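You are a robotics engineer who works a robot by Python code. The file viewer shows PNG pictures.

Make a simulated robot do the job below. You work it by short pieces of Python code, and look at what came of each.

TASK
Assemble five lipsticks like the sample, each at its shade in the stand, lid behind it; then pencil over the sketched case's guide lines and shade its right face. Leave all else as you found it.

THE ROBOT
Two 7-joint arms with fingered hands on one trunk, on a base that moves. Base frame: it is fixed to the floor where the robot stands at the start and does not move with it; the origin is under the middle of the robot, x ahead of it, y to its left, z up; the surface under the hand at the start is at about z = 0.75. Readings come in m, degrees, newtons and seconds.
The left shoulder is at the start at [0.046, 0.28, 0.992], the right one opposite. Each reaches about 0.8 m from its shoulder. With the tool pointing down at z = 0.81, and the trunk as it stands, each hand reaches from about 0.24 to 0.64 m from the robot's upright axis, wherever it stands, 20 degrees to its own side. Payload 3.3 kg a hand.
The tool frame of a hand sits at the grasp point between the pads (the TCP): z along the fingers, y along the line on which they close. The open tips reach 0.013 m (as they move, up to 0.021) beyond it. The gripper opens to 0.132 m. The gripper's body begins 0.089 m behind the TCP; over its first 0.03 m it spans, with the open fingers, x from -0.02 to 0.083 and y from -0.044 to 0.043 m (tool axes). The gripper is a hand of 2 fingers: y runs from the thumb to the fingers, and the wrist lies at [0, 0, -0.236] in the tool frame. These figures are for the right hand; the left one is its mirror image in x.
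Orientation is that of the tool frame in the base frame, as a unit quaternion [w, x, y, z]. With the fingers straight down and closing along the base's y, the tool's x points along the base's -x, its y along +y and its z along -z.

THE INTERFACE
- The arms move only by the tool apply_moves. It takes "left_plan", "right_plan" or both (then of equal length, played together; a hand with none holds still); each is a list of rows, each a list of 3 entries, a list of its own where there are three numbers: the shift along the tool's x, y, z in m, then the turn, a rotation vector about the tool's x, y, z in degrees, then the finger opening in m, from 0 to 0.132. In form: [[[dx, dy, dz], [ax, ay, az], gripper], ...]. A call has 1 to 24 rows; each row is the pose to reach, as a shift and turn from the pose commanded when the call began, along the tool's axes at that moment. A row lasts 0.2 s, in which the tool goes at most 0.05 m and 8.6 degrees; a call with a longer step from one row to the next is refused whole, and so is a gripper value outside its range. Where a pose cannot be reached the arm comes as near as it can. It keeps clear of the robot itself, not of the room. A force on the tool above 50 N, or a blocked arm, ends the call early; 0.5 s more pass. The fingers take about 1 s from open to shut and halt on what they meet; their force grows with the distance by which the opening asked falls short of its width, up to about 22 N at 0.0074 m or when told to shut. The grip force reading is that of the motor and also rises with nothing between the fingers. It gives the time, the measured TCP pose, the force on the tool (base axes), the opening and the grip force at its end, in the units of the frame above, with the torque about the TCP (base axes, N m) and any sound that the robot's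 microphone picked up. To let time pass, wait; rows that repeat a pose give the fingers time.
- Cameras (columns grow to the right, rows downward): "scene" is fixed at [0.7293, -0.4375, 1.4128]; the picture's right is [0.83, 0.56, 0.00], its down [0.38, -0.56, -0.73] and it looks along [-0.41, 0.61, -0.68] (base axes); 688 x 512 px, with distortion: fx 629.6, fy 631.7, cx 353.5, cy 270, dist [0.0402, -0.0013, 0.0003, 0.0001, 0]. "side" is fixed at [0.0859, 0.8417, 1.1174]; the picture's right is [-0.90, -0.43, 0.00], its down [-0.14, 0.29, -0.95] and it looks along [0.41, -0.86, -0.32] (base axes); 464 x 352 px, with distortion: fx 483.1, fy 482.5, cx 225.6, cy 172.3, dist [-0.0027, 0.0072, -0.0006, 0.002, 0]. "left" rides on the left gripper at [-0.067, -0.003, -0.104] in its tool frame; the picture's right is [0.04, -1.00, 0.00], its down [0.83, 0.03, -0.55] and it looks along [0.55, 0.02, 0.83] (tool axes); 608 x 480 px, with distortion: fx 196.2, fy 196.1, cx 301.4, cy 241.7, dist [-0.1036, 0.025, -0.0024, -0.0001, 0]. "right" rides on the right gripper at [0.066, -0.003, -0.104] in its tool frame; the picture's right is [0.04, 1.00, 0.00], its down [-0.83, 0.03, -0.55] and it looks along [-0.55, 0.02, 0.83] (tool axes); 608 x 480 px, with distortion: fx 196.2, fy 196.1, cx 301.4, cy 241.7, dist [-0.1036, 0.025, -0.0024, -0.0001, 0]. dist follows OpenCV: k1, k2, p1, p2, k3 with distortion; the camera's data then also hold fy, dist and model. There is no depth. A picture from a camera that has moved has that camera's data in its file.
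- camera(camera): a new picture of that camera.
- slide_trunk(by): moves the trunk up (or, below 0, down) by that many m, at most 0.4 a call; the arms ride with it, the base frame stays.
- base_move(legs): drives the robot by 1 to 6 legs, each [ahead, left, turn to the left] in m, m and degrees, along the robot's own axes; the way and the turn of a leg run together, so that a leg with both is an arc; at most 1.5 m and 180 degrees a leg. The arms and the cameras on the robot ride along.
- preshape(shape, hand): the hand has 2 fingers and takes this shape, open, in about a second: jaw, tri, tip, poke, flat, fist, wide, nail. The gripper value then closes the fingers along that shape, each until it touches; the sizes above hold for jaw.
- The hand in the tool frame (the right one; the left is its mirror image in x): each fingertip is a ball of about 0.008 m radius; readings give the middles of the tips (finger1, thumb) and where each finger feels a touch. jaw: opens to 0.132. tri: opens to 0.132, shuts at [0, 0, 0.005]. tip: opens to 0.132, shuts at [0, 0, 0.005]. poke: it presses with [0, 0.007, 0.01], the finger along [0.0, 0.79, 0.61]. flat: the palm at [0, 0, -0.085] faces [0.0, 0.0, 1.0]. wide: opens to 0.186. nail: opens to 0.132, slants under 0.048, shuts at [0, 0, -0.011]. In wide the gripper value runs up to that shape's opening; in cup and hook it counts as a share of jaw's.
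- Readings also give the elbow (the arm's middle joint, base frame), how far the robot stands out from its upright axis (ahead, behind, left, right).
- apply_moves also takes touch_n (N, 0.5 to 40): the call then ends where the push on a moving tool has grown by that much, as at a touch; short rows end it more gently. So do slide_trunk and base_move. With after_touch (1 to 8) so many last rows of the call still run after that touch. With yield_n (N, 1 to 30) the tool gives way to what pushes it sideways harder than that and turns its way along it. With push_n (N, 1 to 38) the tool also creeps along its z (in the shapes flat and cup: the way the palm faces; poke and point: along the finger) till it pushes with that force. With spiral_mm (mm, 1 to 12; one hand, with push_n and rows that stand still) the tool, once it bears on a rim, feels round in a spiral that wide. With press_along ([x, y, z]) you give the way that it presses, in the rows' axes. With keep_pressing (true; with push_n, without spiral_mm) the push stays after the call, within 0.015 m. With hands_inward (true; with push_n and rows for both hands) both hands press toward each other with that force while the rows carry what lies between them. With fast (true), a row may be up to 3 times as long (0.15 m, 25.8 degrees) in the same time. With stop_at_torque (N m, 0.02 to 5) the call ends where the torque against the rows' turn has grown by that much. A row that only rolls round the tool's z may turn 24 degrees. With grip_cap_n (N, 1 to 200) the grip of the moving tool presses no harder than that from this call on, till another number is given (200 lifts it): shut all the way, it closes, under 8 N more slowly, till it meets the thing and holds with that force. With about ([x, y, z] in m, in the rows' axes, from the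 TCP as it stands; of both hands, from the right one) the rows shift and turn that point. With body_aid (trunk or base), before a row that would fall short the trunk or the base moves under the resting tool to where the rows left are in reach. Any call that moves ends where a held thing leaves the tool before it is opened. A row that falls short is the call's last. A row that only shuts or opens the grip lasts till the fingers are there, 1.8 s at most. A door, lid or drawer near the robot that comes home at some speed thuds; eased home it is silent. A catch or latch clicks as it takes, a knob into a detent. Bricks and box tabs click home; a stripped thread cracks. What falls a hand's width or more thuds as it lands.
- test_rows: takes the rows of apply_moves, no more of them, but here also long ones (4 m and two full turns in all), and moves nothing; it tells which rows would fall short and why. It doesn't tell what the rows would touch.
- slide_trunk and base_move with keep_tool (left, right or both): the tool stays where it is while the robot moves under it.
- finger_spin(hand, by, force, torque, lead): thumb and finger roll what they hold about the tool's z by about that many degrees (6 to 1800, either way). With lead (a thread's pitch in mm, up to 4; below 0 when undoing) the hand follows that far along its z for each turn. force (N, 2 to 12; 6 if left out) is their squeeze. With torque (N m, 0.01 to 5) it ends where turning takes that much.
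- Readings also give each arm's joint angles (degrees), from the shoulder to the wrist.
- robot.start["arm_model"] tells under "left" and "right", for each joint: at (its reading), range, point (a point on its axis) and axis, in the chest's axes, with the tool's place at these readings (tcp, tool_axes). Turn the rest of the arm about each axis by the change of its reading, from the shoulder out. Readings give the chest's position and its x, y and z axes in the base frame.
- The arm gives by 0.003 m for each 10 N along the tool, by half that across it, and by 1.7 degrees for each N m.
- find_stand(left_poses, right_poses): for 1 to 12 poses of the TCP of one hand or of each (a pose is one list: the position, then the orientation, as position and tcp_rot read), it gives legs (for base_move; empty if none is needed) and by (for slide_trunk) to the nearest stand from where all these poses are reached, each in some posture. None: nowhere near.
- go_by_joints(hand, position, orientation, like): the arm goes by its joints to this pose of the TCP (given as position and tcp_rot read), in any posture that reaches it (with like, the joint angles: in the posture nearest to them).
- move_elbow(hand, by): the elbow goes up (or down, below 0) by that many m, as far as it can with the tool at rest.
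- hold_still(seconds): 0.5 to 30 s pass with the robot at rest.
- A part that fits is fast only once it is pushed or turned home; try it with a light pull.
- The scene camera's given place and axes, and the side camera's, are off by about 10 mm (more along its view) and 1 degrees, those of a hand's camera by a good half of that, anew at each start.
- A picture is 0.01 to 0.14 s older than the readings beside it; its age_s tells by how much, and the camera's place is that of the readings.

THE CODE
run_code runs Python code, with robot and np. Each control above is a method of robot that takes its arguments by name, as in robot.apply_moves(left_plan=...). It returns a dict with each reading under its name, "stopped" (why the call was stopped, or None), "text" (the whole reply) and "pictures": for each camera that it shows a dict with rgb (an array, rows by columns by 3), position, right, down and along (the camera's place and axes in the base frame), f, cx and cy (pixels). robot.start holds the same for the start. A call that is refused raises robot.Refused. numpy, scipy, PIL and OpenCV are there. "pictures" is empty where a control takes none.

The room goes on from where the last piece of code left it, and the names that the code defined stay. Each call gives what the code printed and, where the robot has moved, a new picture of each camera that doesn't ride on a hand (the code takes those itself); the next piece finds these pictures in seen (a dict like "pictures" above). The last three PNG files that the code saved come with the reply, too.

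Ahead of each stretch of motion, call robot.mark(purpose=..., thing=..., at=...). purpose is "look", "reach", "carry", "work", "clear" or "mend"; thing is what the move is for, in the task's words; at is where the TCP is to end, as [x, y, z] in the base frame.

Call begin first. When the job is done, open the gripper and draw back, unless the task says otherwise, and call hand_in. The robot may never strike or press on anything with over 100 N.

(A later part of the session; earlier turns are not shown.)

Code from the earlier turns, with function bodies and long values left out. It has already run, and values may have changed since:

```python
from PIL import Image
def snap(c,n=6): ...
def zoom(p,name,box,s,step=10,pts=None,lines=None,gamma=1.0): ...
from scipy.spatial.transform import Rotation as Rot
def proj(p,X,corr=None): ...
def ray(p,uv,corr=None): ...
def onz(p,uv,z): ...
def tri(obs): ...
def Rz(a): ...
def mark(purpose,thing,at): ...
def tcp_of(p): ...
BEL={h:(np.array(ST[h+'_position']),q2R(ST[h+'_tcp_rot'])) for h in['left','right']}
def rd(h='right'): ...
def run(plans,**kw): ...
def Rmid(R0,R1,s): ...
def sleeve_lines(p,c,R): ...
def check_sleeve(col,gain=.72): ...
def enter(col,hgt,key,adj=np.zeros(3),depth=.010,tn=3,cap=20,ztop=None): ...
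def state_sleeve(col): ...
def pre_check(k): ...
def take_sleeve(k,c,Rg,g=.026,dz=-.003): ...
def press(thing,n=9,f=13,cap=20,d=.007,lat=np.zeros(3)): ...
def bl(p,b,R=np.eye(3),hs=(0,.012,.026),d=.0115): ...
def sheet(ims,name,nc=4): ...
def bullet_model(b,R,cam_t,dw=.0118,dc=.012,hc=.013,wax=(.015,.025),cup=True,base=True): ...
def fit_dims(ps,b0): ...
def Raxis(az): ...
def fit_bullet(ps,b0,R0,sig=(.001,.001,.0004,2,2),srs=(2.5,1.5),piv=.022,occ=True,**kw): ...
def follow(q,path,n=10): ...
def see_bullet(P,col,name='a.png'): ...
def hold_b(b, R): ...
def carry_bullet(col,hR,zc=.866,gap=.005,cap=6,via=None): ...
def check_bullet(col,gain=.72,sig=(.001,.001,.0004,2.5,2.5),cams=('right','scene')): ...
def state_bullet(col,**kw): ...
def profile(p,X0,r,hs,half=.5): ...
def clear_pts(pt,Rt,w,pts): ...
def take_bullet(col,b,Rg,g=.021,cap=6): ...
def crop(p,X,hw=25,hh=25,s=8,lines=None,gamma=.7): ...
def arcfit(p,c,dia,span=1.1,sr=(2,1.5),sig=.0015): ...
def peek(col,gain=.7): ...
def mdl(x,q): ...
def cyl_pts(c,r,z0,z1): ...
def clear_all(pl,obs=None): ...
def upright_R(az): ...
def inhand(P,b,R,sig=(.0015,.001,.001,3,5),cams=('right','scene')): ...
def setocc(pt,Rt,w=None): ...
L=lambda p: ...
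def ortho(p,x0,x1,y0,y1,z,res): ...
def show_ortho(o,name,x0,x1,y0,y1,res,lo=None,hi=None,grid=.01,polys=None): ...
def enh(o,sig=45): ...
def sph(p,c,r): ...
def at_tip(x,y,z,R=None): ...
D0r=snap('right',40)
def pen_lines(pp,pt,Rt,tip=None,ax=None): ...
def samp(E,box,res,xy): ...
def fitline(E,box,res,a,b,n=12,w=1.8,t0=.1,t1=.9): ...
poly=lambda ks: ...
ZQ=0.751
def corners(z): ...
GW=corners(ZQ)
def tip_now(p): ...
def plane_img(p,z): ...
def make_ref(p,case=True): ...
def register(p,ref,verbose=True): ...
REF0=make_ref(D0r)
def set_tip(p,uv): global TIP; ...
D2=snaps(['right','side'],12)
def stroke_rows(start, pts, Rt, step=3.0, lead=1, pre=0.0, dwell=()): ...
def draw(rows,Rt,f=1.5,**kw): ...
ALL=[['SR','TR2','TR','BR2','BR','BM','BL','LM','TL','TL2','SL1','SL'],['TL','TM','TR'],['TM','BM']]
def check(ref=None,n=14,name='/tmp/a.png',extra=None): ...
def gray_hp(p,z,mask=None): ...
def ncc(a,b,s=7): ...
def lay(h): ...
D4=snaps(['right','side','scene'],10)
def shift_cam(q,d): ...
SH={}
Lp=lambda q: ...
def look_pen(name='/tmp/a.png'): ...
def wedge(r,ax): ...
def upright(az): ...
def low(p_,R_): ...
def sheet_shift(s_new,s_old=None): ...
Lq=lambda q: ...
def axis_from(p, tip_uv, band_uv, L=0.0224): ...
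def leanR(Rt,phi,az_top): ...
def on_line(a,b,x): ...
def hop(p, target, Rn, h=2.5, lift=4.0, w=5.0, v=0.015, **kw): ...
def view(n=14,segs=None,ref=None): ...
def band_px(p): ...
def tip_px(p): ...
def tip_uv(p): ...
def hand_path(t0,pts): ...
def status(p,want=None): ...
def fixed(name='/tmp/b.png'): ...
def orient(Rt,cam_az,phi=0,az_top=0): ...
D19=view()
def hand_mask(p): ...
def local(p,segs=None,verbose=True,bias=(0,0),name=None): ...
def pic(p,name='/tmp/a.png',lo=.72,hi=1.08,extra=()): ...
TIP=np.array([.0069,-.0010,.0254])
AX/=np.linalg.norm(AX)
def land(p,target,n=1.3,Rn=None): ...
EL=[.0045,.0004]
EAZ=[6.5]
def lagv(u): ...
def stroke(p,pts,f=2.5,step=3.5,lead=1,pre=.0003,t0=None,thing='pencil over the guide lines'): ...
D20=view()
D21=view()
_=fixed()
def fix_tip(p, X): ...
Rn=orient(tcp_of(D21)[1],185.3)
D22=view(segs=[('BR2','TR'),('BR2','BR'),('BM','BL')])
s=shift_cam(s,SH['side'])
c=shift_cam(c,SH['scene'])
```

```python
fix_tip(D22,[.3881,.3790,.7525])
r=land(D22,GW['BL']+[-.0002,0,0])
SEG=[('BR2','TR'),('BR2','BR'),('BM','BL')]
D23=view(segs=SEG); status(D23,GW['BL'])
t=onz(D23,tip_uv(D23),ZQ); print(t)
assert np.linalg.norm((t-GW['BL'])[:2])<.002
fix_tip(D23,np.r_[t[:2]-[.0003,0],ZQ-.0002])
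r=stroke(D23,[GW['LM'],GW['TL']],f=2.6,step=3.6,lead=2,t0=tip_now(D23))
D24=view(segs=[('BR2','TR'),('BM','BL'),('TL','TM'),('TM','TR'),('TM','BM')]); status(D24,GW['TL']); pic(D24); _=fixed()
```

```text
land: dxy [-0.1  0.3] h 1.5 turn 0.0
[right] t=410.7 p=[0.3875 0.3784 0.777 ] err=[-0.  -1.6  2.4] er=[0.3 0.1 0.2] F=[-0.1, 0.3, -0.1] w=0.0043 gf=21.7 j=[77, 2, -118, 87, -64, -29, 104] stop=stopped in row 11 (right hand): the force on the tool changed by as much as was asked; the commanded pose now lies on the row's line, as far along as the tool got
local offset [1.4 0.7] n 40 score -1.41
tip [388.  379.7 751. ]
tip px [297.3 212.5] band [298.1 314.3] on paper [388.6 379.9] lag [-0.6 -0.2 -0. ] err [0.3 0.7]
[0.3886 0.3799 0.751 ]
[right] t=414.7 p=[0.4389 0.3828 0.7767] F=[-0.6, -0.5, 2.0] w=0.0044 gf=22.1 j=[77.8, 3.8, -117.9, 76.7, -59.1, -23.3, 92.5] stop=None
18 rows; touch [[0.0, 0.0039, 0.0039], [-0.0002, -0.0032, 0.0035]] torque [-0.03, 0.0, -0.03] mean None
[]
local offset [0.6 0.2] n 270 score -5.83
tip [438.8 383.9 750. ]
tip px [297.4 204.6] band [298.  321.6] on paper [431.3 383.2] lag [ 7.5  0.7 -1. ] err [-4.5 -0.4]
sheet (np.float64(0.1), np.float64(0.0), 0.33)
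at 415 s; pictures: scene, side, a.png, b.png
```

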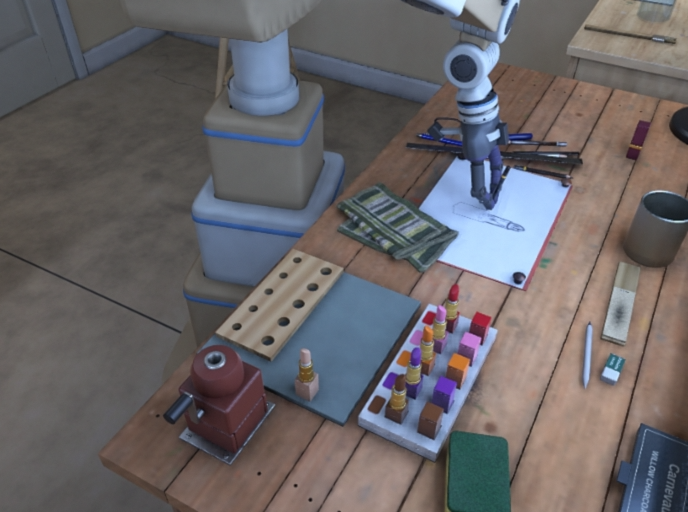

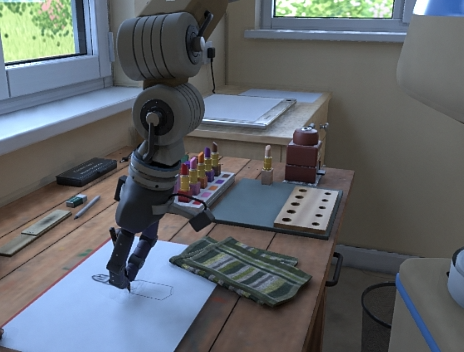

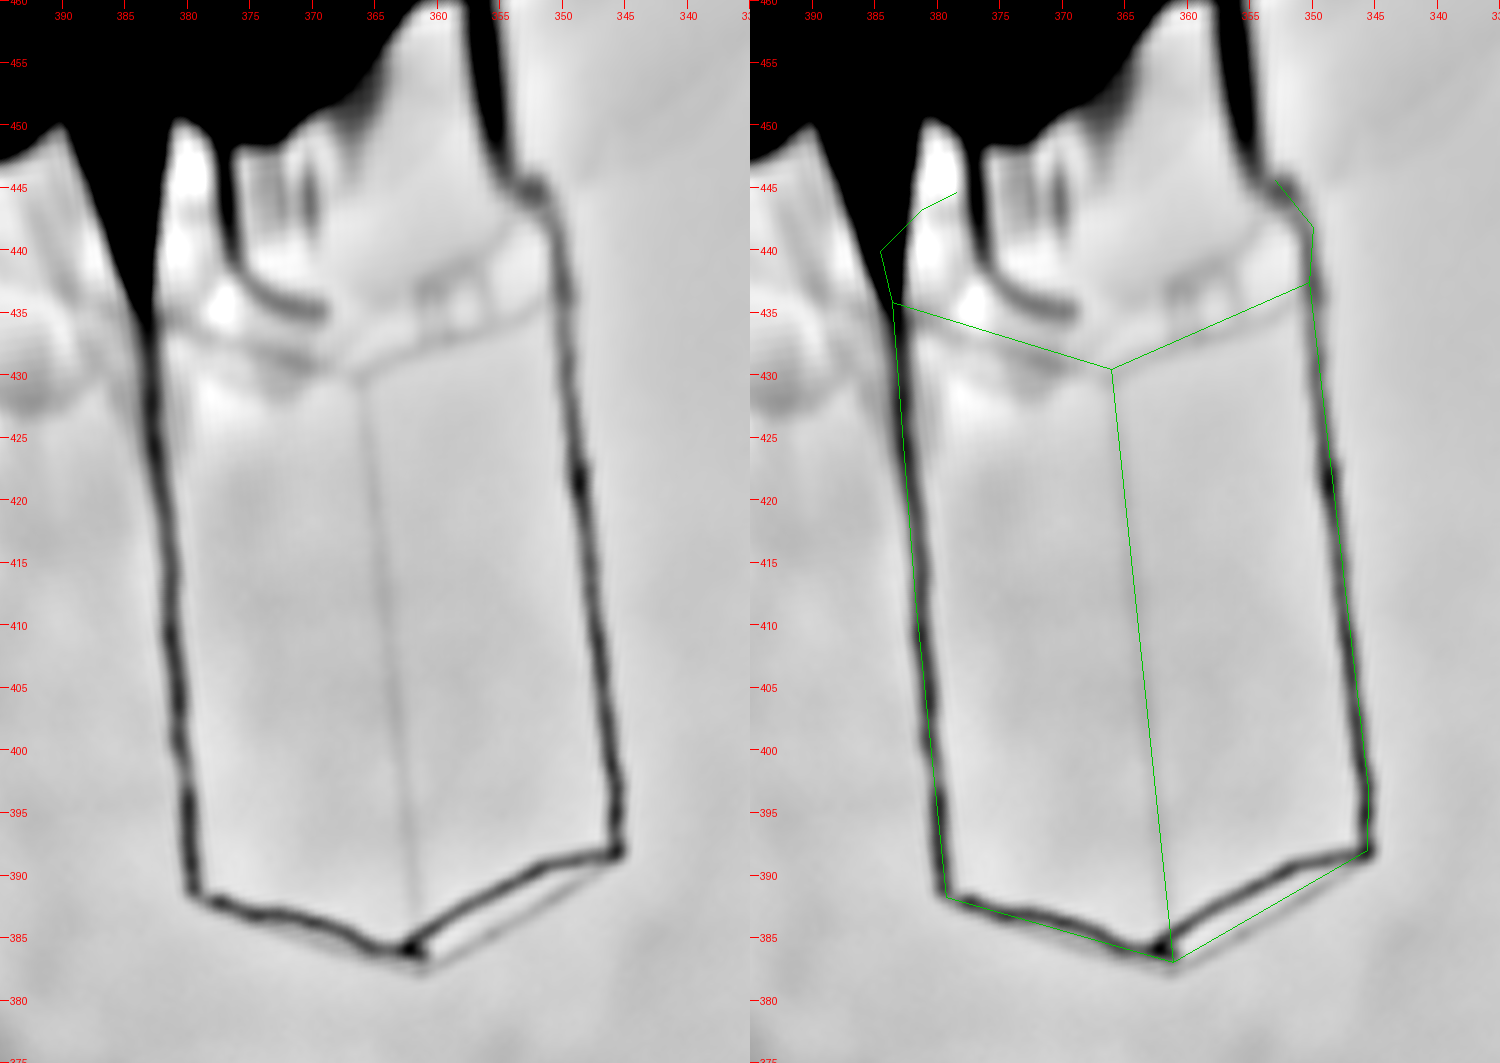

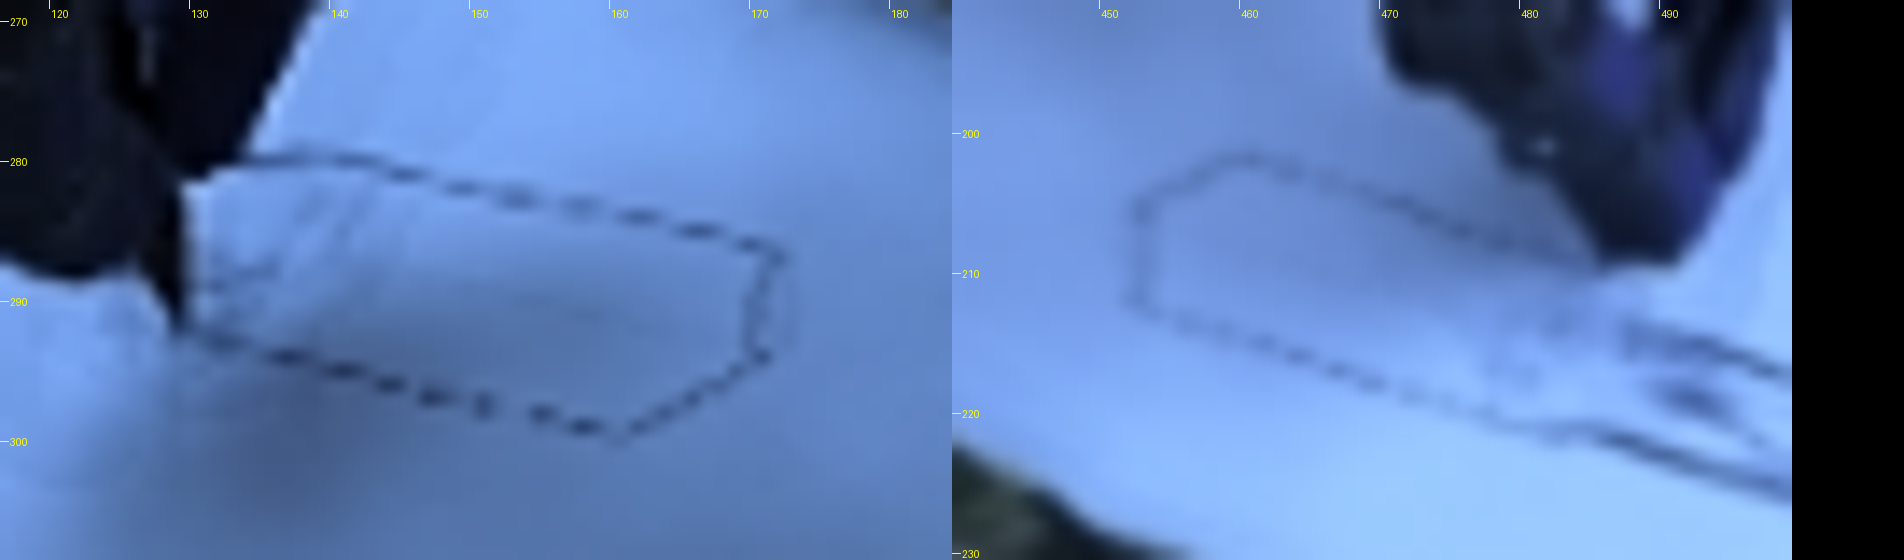

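```python
s=shift_cam(_[0],SH['side']); c=shift_cam(_[1],SH['scene'])
register(D24,REF0,False); local(D24,[('TL','TM'),('TM','TR'),('TM','BM')])
print('side',np.round(onz(s,(129.2,292.4),ZQ)*1000,1),'nominal',np.round(tip_now(D24)*1000,1),GW['TL'],proj(s,GW['TL']))
print(np.round(tip_px(D24)[:12],2))
for v in (205.5,206.5,207.5): print(v,np.round(onz(D24,(297.4,v),ZQ)*1000,1))
zoom(D24,'/tmp/_a.bmp',(277,195,317,228),22,step=2,gamma=1.0,lines=[proj(D24,np.array([GW[k] for k in ks])) for ks in ALL])
sheet([Image.open('/tmp/_a.bmp'),crop(s,GW['TL'],14,12,30,gamma=1.0,lines=[proj(s,np.array([GW[k] for k in ks])) for ks in ALL])],'/tmp/a.png')
ims=[]
bx=(0.428,0.452,0.345,0.39); rs=.00005
for q in (D0r,D2['right'],D4['right']):
    o=ortho(q,*bx,ZQ,rs).mean(-1); ims.append(show_ortho(o/np.percentile(o,75),None,*bx,rs,.86,1.06,grid=.005,polys=[[GW[k] for k in ks] for ks in ALL]))
W_=Image.new('RGB',(900,1450)); [W_.paste(im,(0,i*483)) for i,im in enumerate(ims)]; W_.save('/tmp/b.png')
```

```text
local offset [-0.2  0.2] n 151 score -1.66
side [436.3 383.7 751. ] nominal [439.6 383.9 750. ] [0.4358 0.3836 0.751 ] [[129.5738 292.4616]]
[[210.   297.42   1.35   0.48]
 [211.   297.41   1.6    0.58]
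 [212.   297.46   1.91   0.66]
 [213.   297.49   2.15   0.7 ]
 [214.   297.49   2.23   0.67]
 [215.   296.94   2.79   0.66]
 [216.   296.91   2.98   0.65]
 [217.   296.92   3.22   0.64]
 [218.   296.8    3.63   0.64]
 [219.   296.91   4.01   0.63]
 [220.   296.96   4.35   0.64]
 [221.   297.03   4.79   0.7 ]]
205.5 [432.9 383.3 751. ]
206.5 [433.8 383.4 751. ]
207.5 [434.7 383.5 751. ]
at 415 s; pictures: a.png, b.png
```

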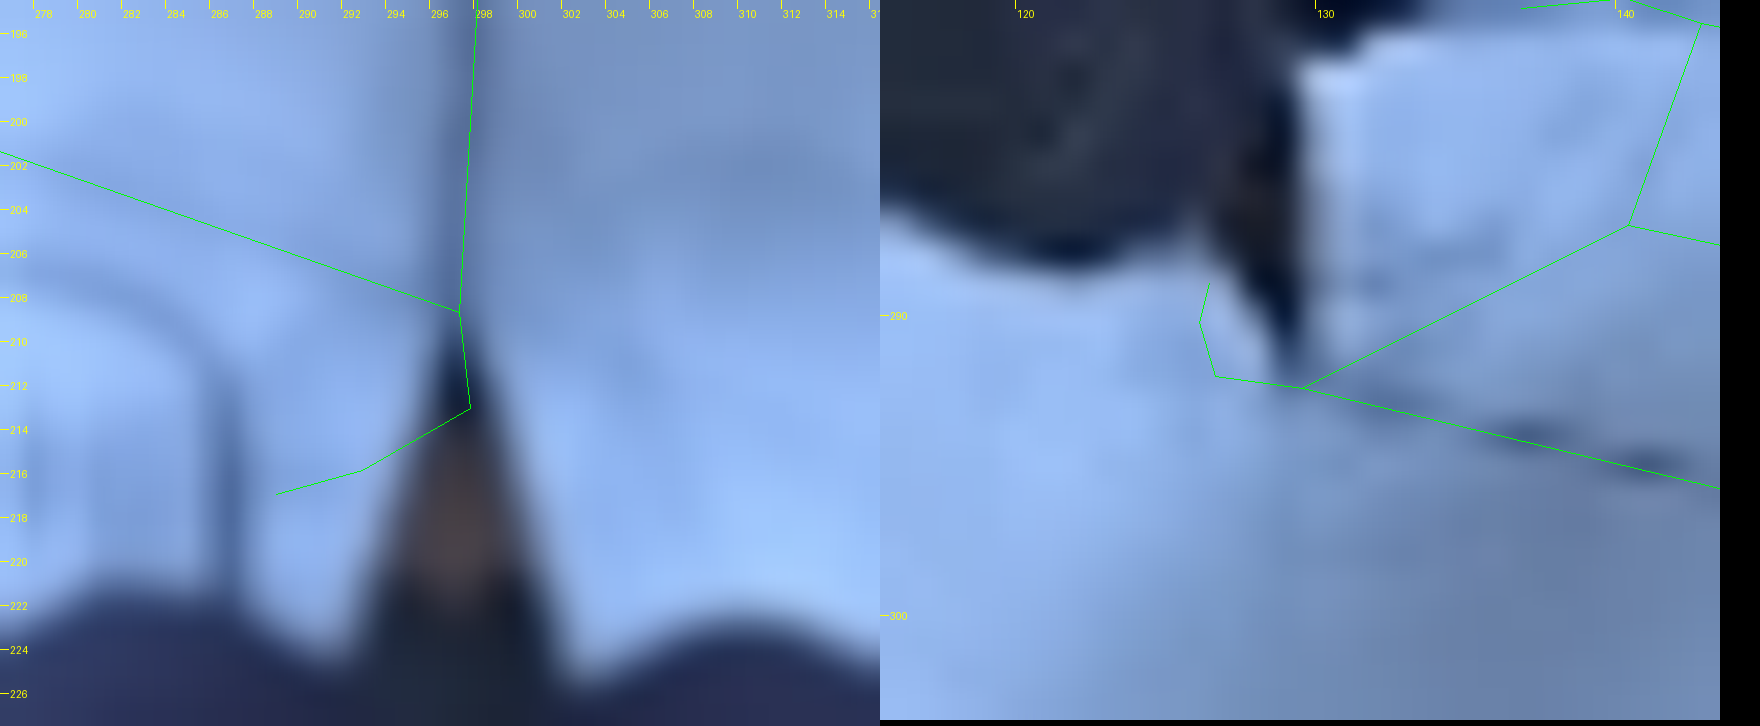

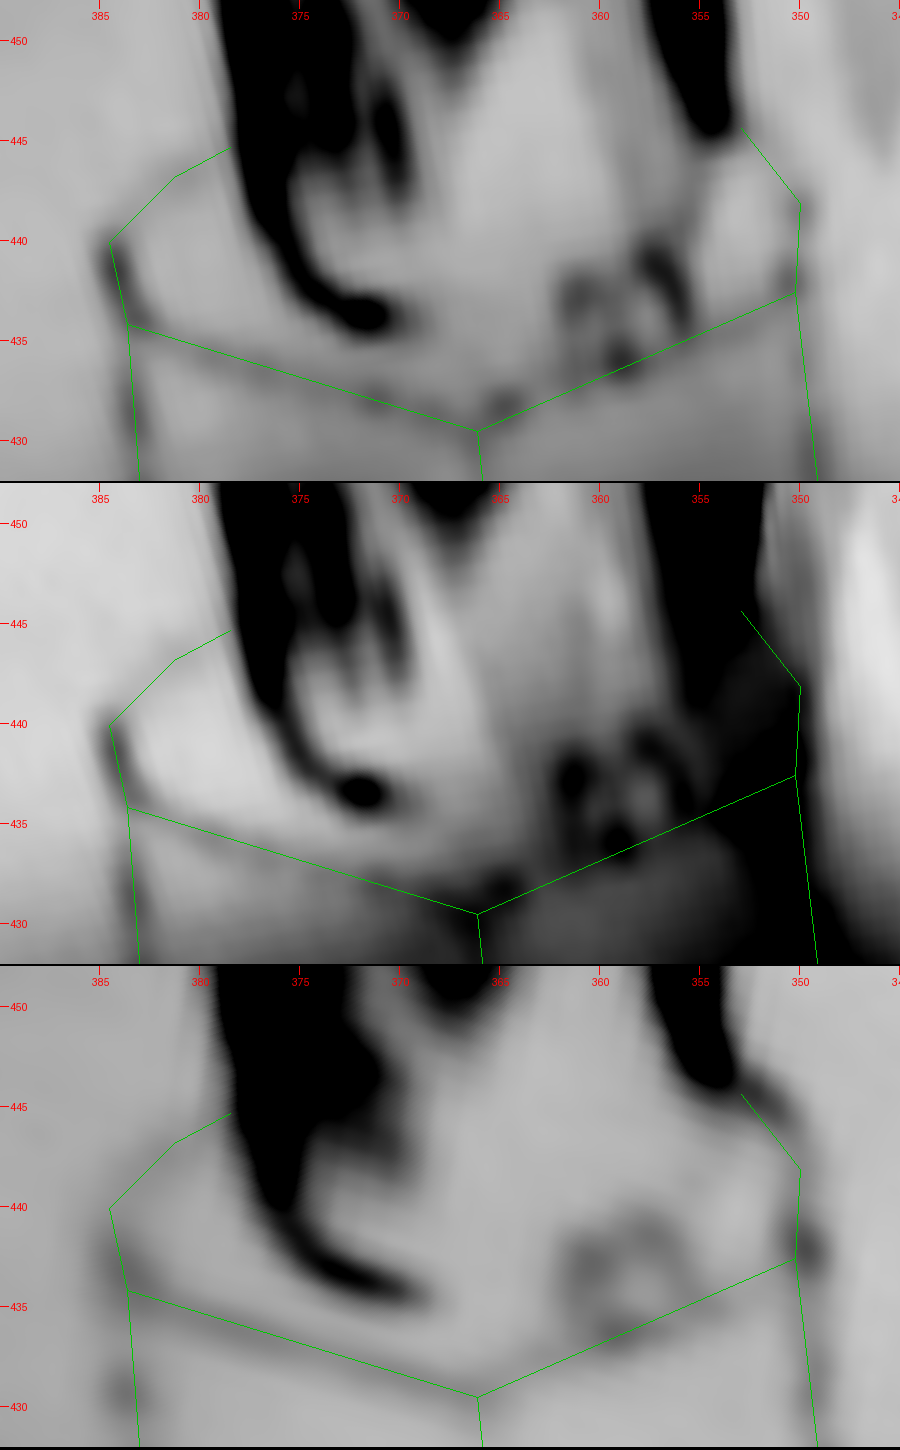

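View /tmp/a.png

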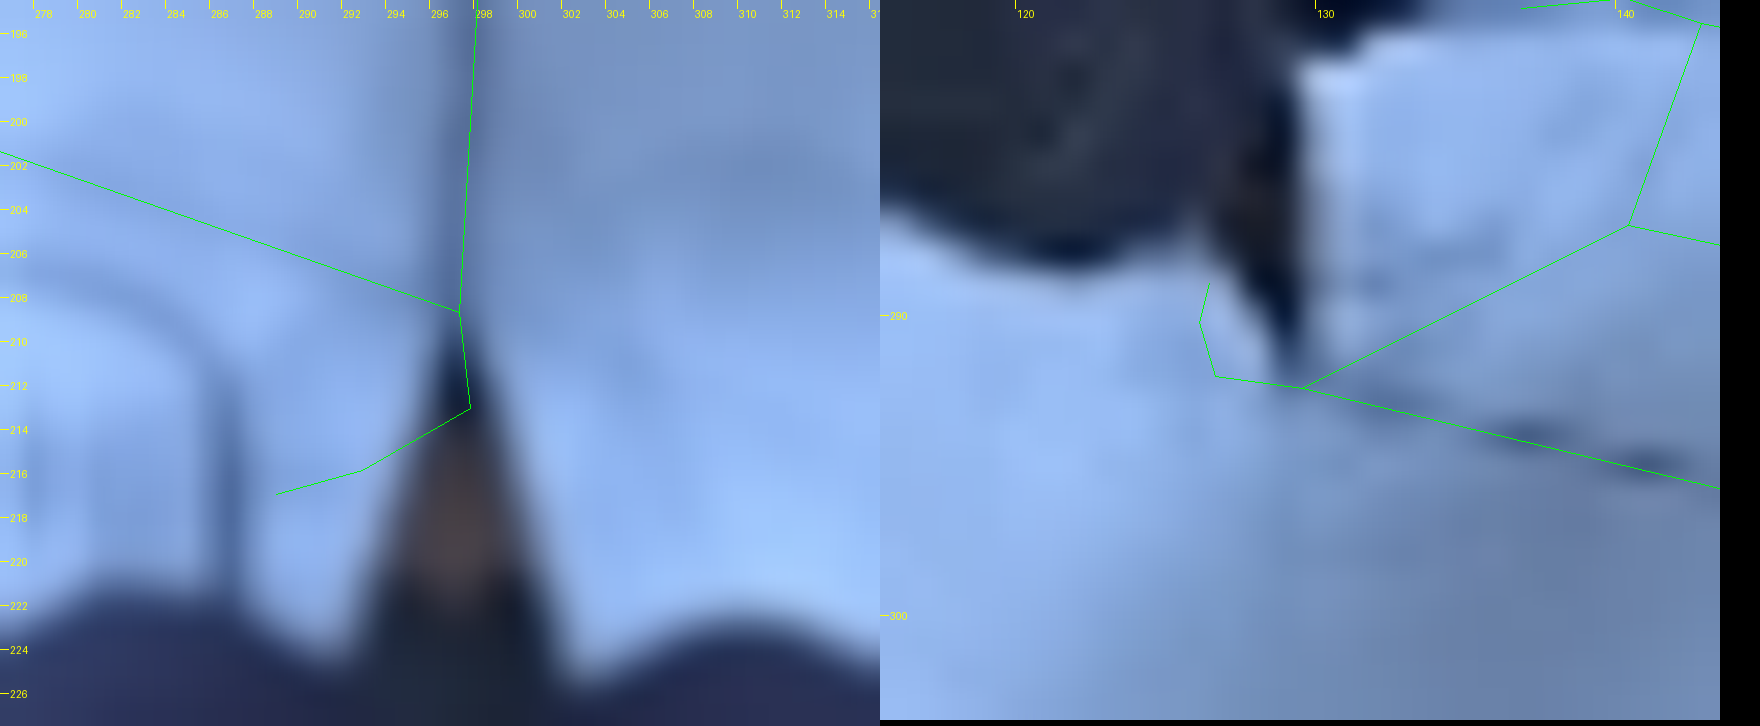

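```python
Rt=tcp_of(D24)[1]; t0=np.array([.4361,.3836])
pts=[GW['TL2'][:2]+[.0001,.0003],GW['SL1'][:2]+[-.0001,-.0002],GW['SL'][:2]+[-.0003,-.0007]]
rows=stroke_rows(t0,pts,Rt,step=2.3,lead=0,dwell=(0,))
mark('work','pencil over the guide lines',rd()[0]+np.r_[pts[-1]-t0,0])
r=draw(rows,Rt,2.6)
GS=[('TL','TM'),('TM','TR'),('TM','BM')]
D25=view(segs=GS); pic(D25); status(D25,GW['SL']); _=fixed()
```

```text
[right] t=416.6 p=[0.4473 0.3775 0.7768] F=[-1.2, 0.8, 3.2] w=0.0044 gf=21.8 j=[78.0, 5.2, -118.0, 76.7, -58.1, -23.0, 90.9] stop=None
7 rows; touch [[-0.0004, 0.004, 0.0044], [-0.0003, -0.0035, 0.0041]] torque [0.04, 0.01, -0.02] mean None
[]
local offset [-0.3  0. ] n 165 score -2.03
tip [448.2 378.5 749.9]
tip px [296.  204.7] band [294.3 322.5] on paper [440.9 376.8] lag [ 7.4  1.7 -1.1] err [-3.7 -1.7]
sheet (np.float64(0.1), np.float64(0.0), 0.3)
at 417 s; pictures: scene, side, a.png, b.png
```

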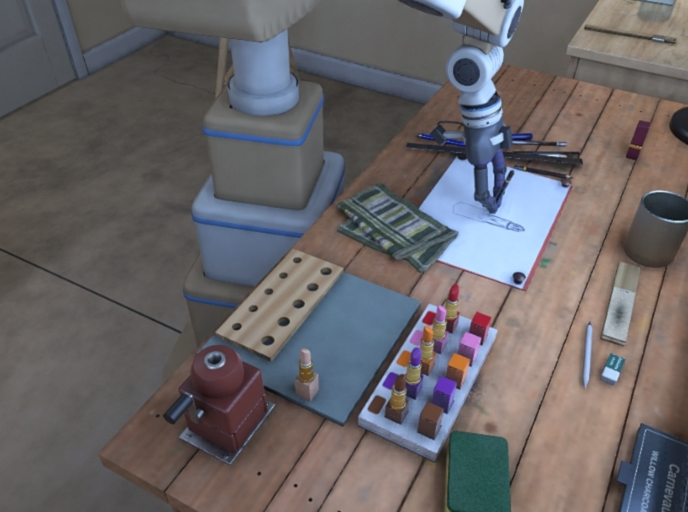

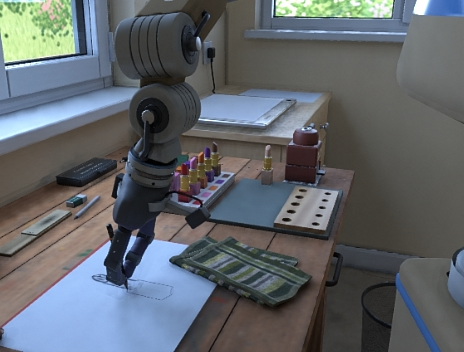

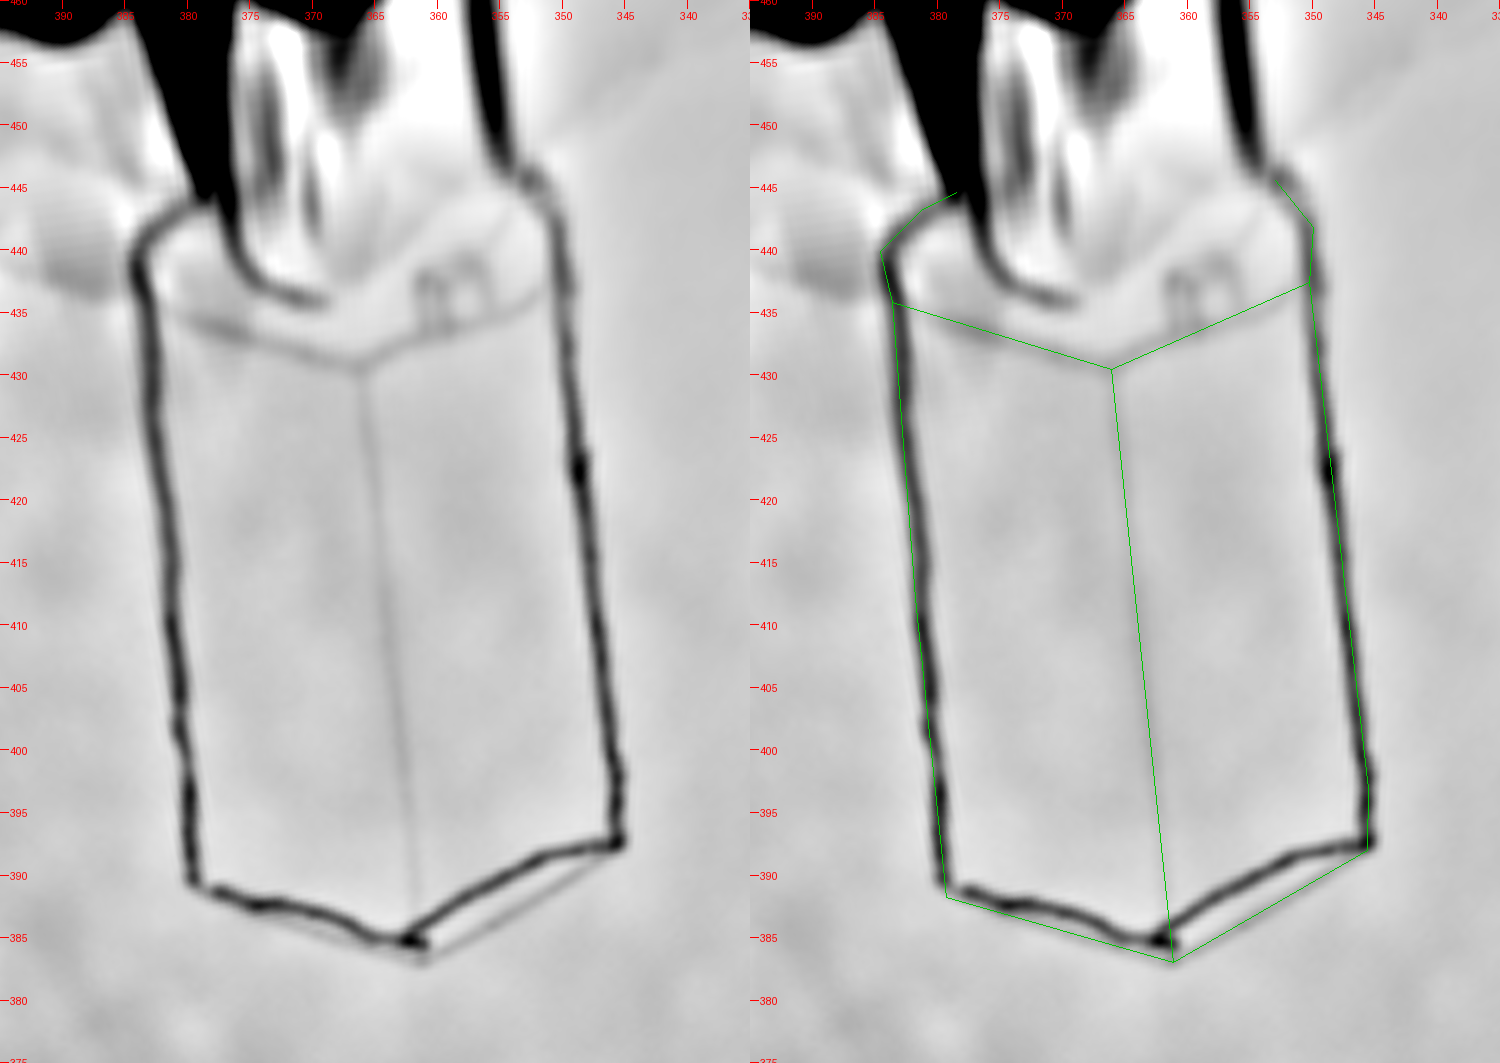

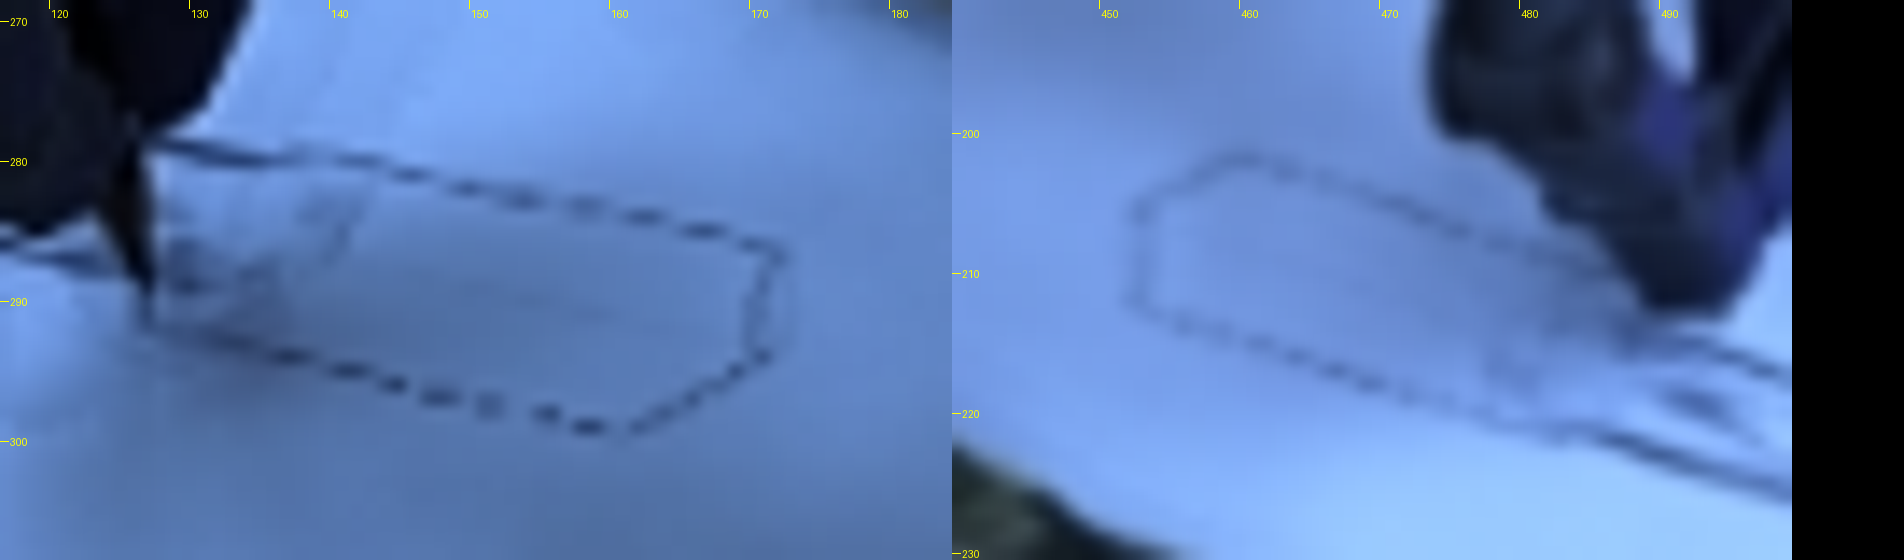

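```python
def set_rest(th,ay=-.015,L=.0223):
    global AX,TIP
    AX=np.array([np.sin(np.radians(th)),ay,np.cos(np.radians(th))]); AX/=np.linalg.norm(AX); TIP=np.array([.0004,-.0007,.0044])+AX*L
set_rest(23.5)
Rn=orient(tcp_of(D25)[1],183.5)
mark('work','pencil over the guide lines',GW['TL']-Rn@TIP)
r=hop(D25,GW['TL'],Rn,h=3.2,lift=4.5); print('perp, along, y',wedge(r,AX))
D26=view(segs=GS); status(D26)
def fx():
    s=shift_cam(snap('side',14),SH['side']); c=shift_cam(snap('scene',14),SH['scene']); return s,c
def rest_pic(p,s,c,name='/tmp/b.png'):
    pt,Rt=tcp_of(p); mid_=tip_now(p)+[0,0,.045]
    zoom(p,'/tmp/_a.bmp',(282,198,312,228),16,step=2,lines=[proj(p,np.array([tip_now(p),pt+Rt@(TIP-AX*.01)]))])
    a=Image.open('/tmp/_a.bmp').copy()
    sheet([crop(s,mid_,22,45,11,lines=pen_lines(s,pt,Rt)),crop(c,mid_,22,45,11,lines=pen_lines(c,pt,Rt)),crop(s,tip_now(p),10,10,24,gamma=1,lines=pen_lines(s,pt,Rt)),a],name)
s,c=fx(); rest_pic(D26,s,c); pic(D26)
```

```text
[right] t=417.8 p=[0.434  0.3834 0.7796] err=[-0.4 -0.8 -1.1] er=[-0.2  0.1  0.4] F=[-0.4, 1.0, 0.4] w=0.0043 gf=22.0 j=[76, 2, -118, 80, -63, -33, 100] stop=None
perp, along, y [(np.float64(-0.5), np.float64(0.3), np.float64(-5.7)), (np.float64(0.4), np.float64(-0.1), np.float64(5.0))]
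local offset [0.2 0.3] n 152 score -1.4
tip [436.2 383.9 753. ]
tip px [296.9 208.9] band [297.2 319.9] on paper [437.5 383.7] lag [-1.3  0.1  2. ]
at 418 s; pictures: scene, side, b.png, a.png
```

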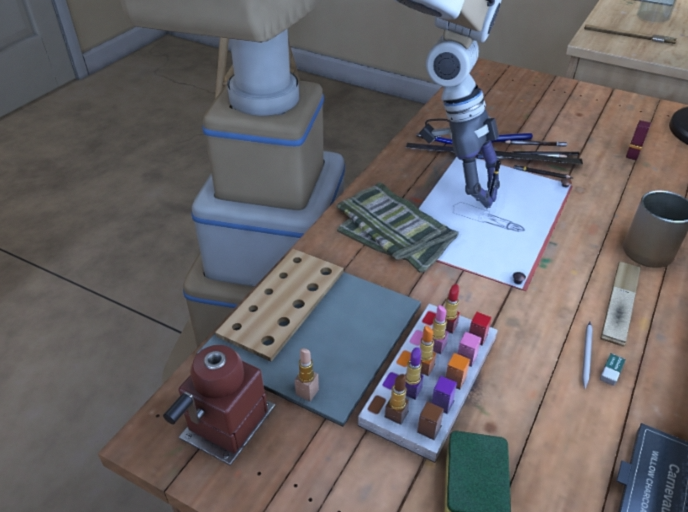

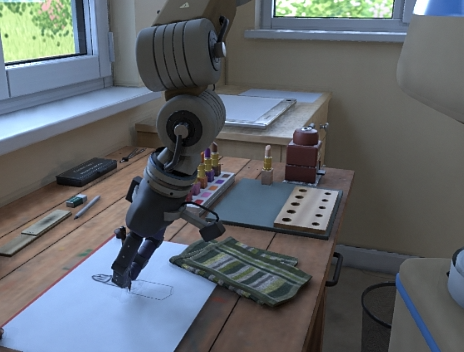

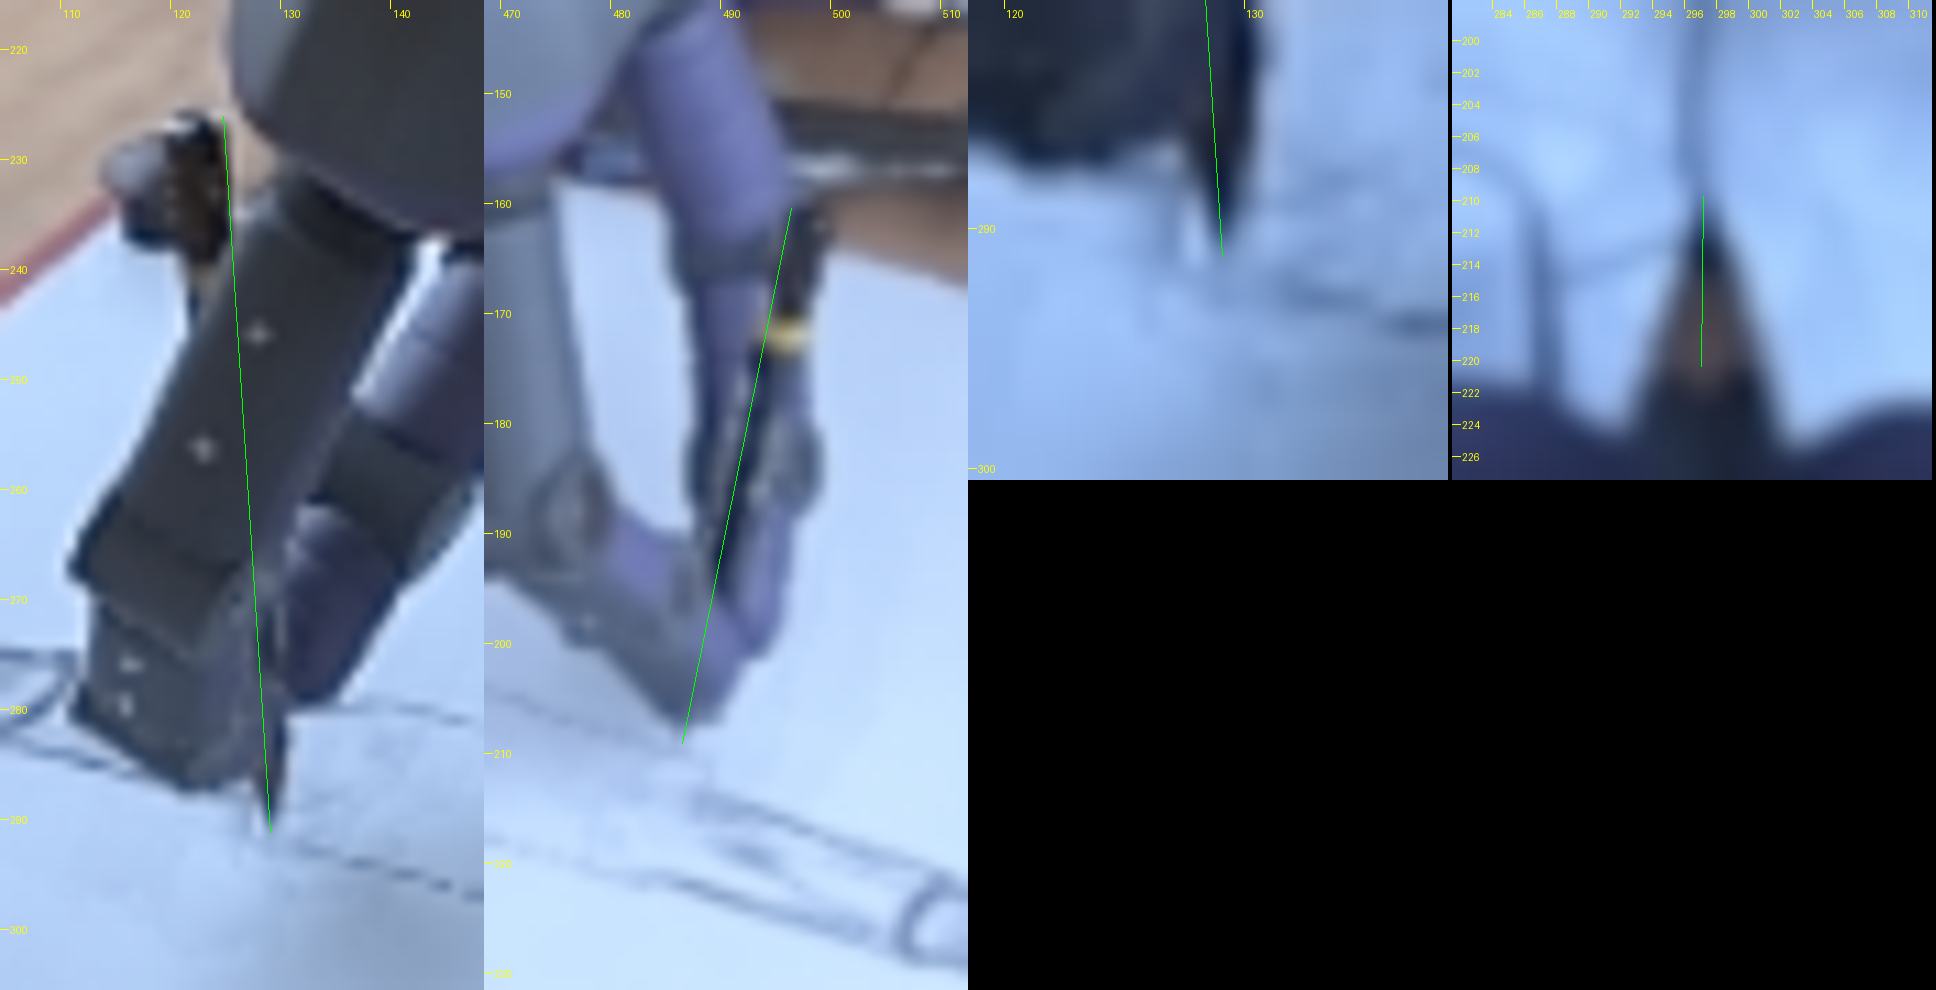

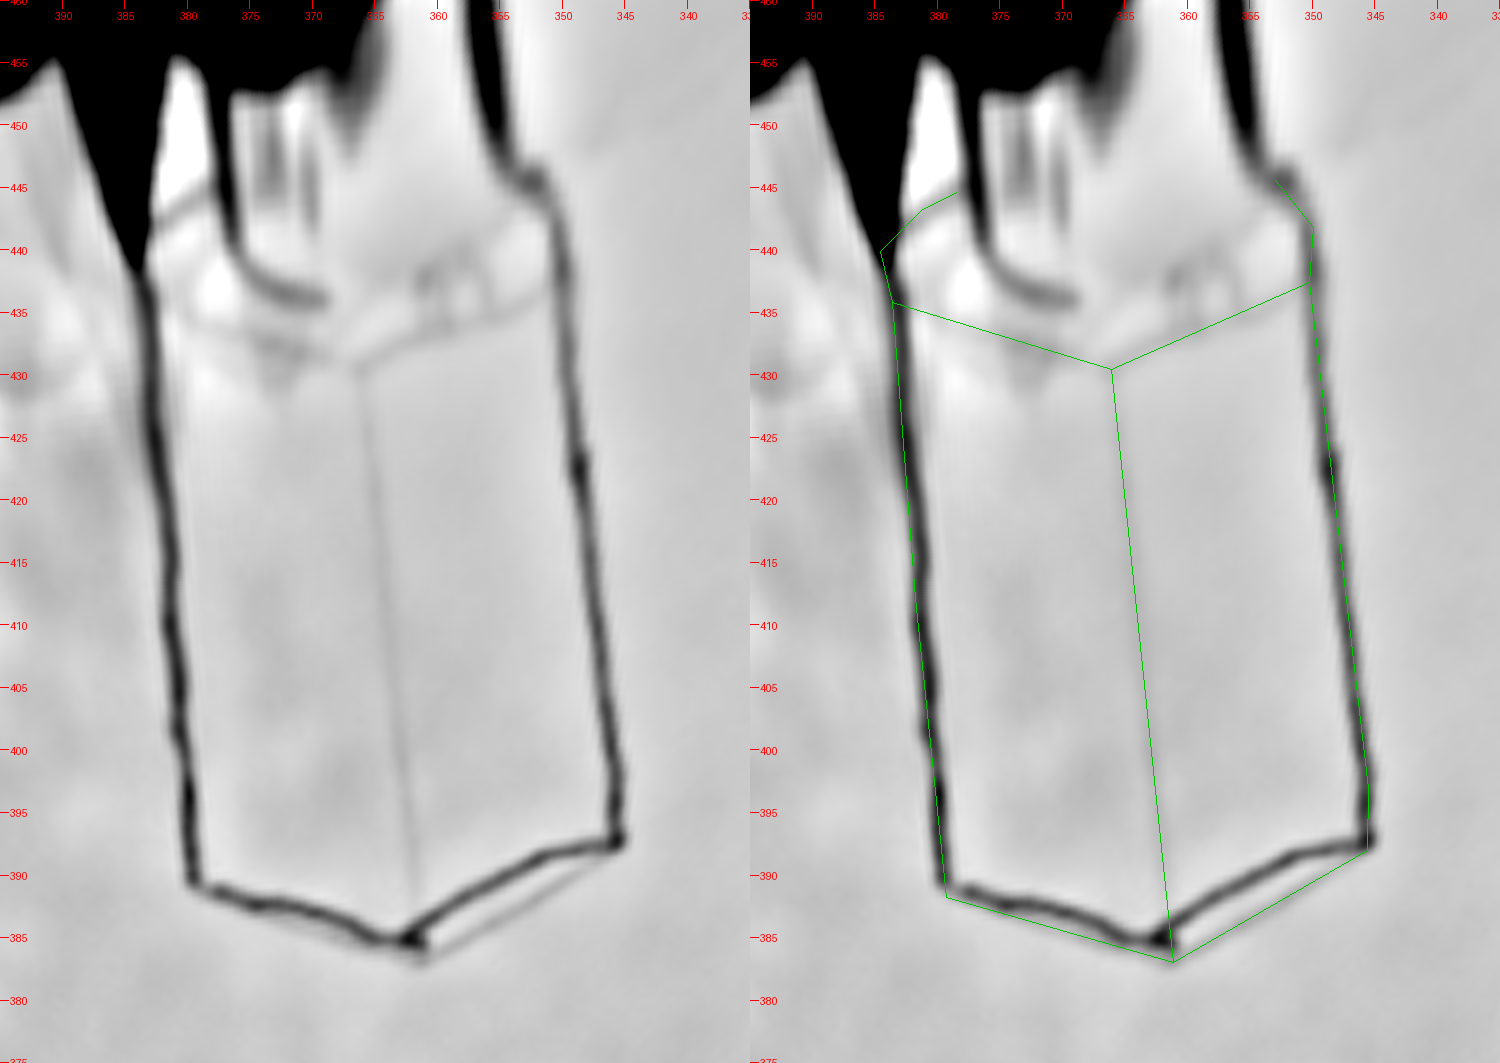

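```python
AX=np.array([np.sin(np.radians(25.5)),-.018,np.cos(np.radians(25.5))]); AX/=np.linalg.norm(AX)
r=land(D26,GW['TL']+[-.0001,.0002,0],Rn=orient(tcp_of(D26)[1],183.5))
D27=view(segs=GS); status(D27,GW['TL']); s,c=fx(); print(proj(s,tip_now(D27)),proj(s,GW['TL']))
def contact(p):
    # the point is on the paper: slide the pose along the point's ray till it is
    t_,d_=ray(p,proj(p,tip_now(p))[0]); X=t_+d_[0]*((ZQ-.0002-t_[2])/d_[0][2]); fix_tip(p,X); return X
X=contact(D27); print(np.round(X*1000,1))
assert np.linalg.norm((X-GW['TL'])[:2])<.0016
EL=[.0030,.0005]
r=stroke(D27,[GW['TM']],f=2.7,step=3.0,lead=2,t0=GW['TL'])
D28=view(segs=[('TM','TR'),('TM','BM')]); status(D28,GW['TM']); pic(D28); s,c=fx()
crop(s,GW['TM'],16,12,28,gamma=1.0,lines=[proj(s,np.array([GW[k] for k in ks])) for ks in ALL]).save('/tmp/b.png')
```

```text
land: dxy [-0.5 -0.1] h 2.0 turn 2.1
[right] t=420.3 p=[0.434  0.3822 0.7776] err=[ 0.7 -2.1  3.2] er=[ 0.  -0.1 -0.4] F=[0.1, 0.2, 0.3] w=0.0043 gf=22.0 j=[75, 1, -119, 81, -64, -36, 103] stop=stopped in row 10 (right hand): the force on the tool changed by as much as was asked; the commanded pose now lies on the row's line, as far along as the tool got
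local offset [0.8 0.3] n 151 score -1.19
tip [435.6 383.1 750.5]
tip px [297.6 209.5] band [297.1 320.1] on paper [434.7 383.3] lag [ 0.9 -0.2 -0.5] err [-1.1 -0.3]
[[129.9329 292.6331]] [[129.5738 292.4616]]
[435.2 383.1 750.8]
[right] t=422.6 p=[0.4265 0.3635 0.7773] F=[-0.6, 1.1, 2.2] w=0.0043 gf=22.2 j=[75.3, 3.8, -119.1, 86.0, -64.6, -38.6, 105.5] stop=None
9 rows; touch [[0.0002, 0.004, 0.0039], [-0.0002, -0.0029, 0.0037]] torque [-0.01, 0.0, -0.02] mean None
[]
local offset [ 0.6 -0.2] n 101 score -1.37
tip [429.9 365.3 750.3]
tip px [297.9 209.9] band [296.8 320.1] on paper [429.2 365.7] lag [ 0.7 -0.4 -0.7] err [-1.3 -0.4]
at 423 s; pictures: scene, side, a.png, b.png
```

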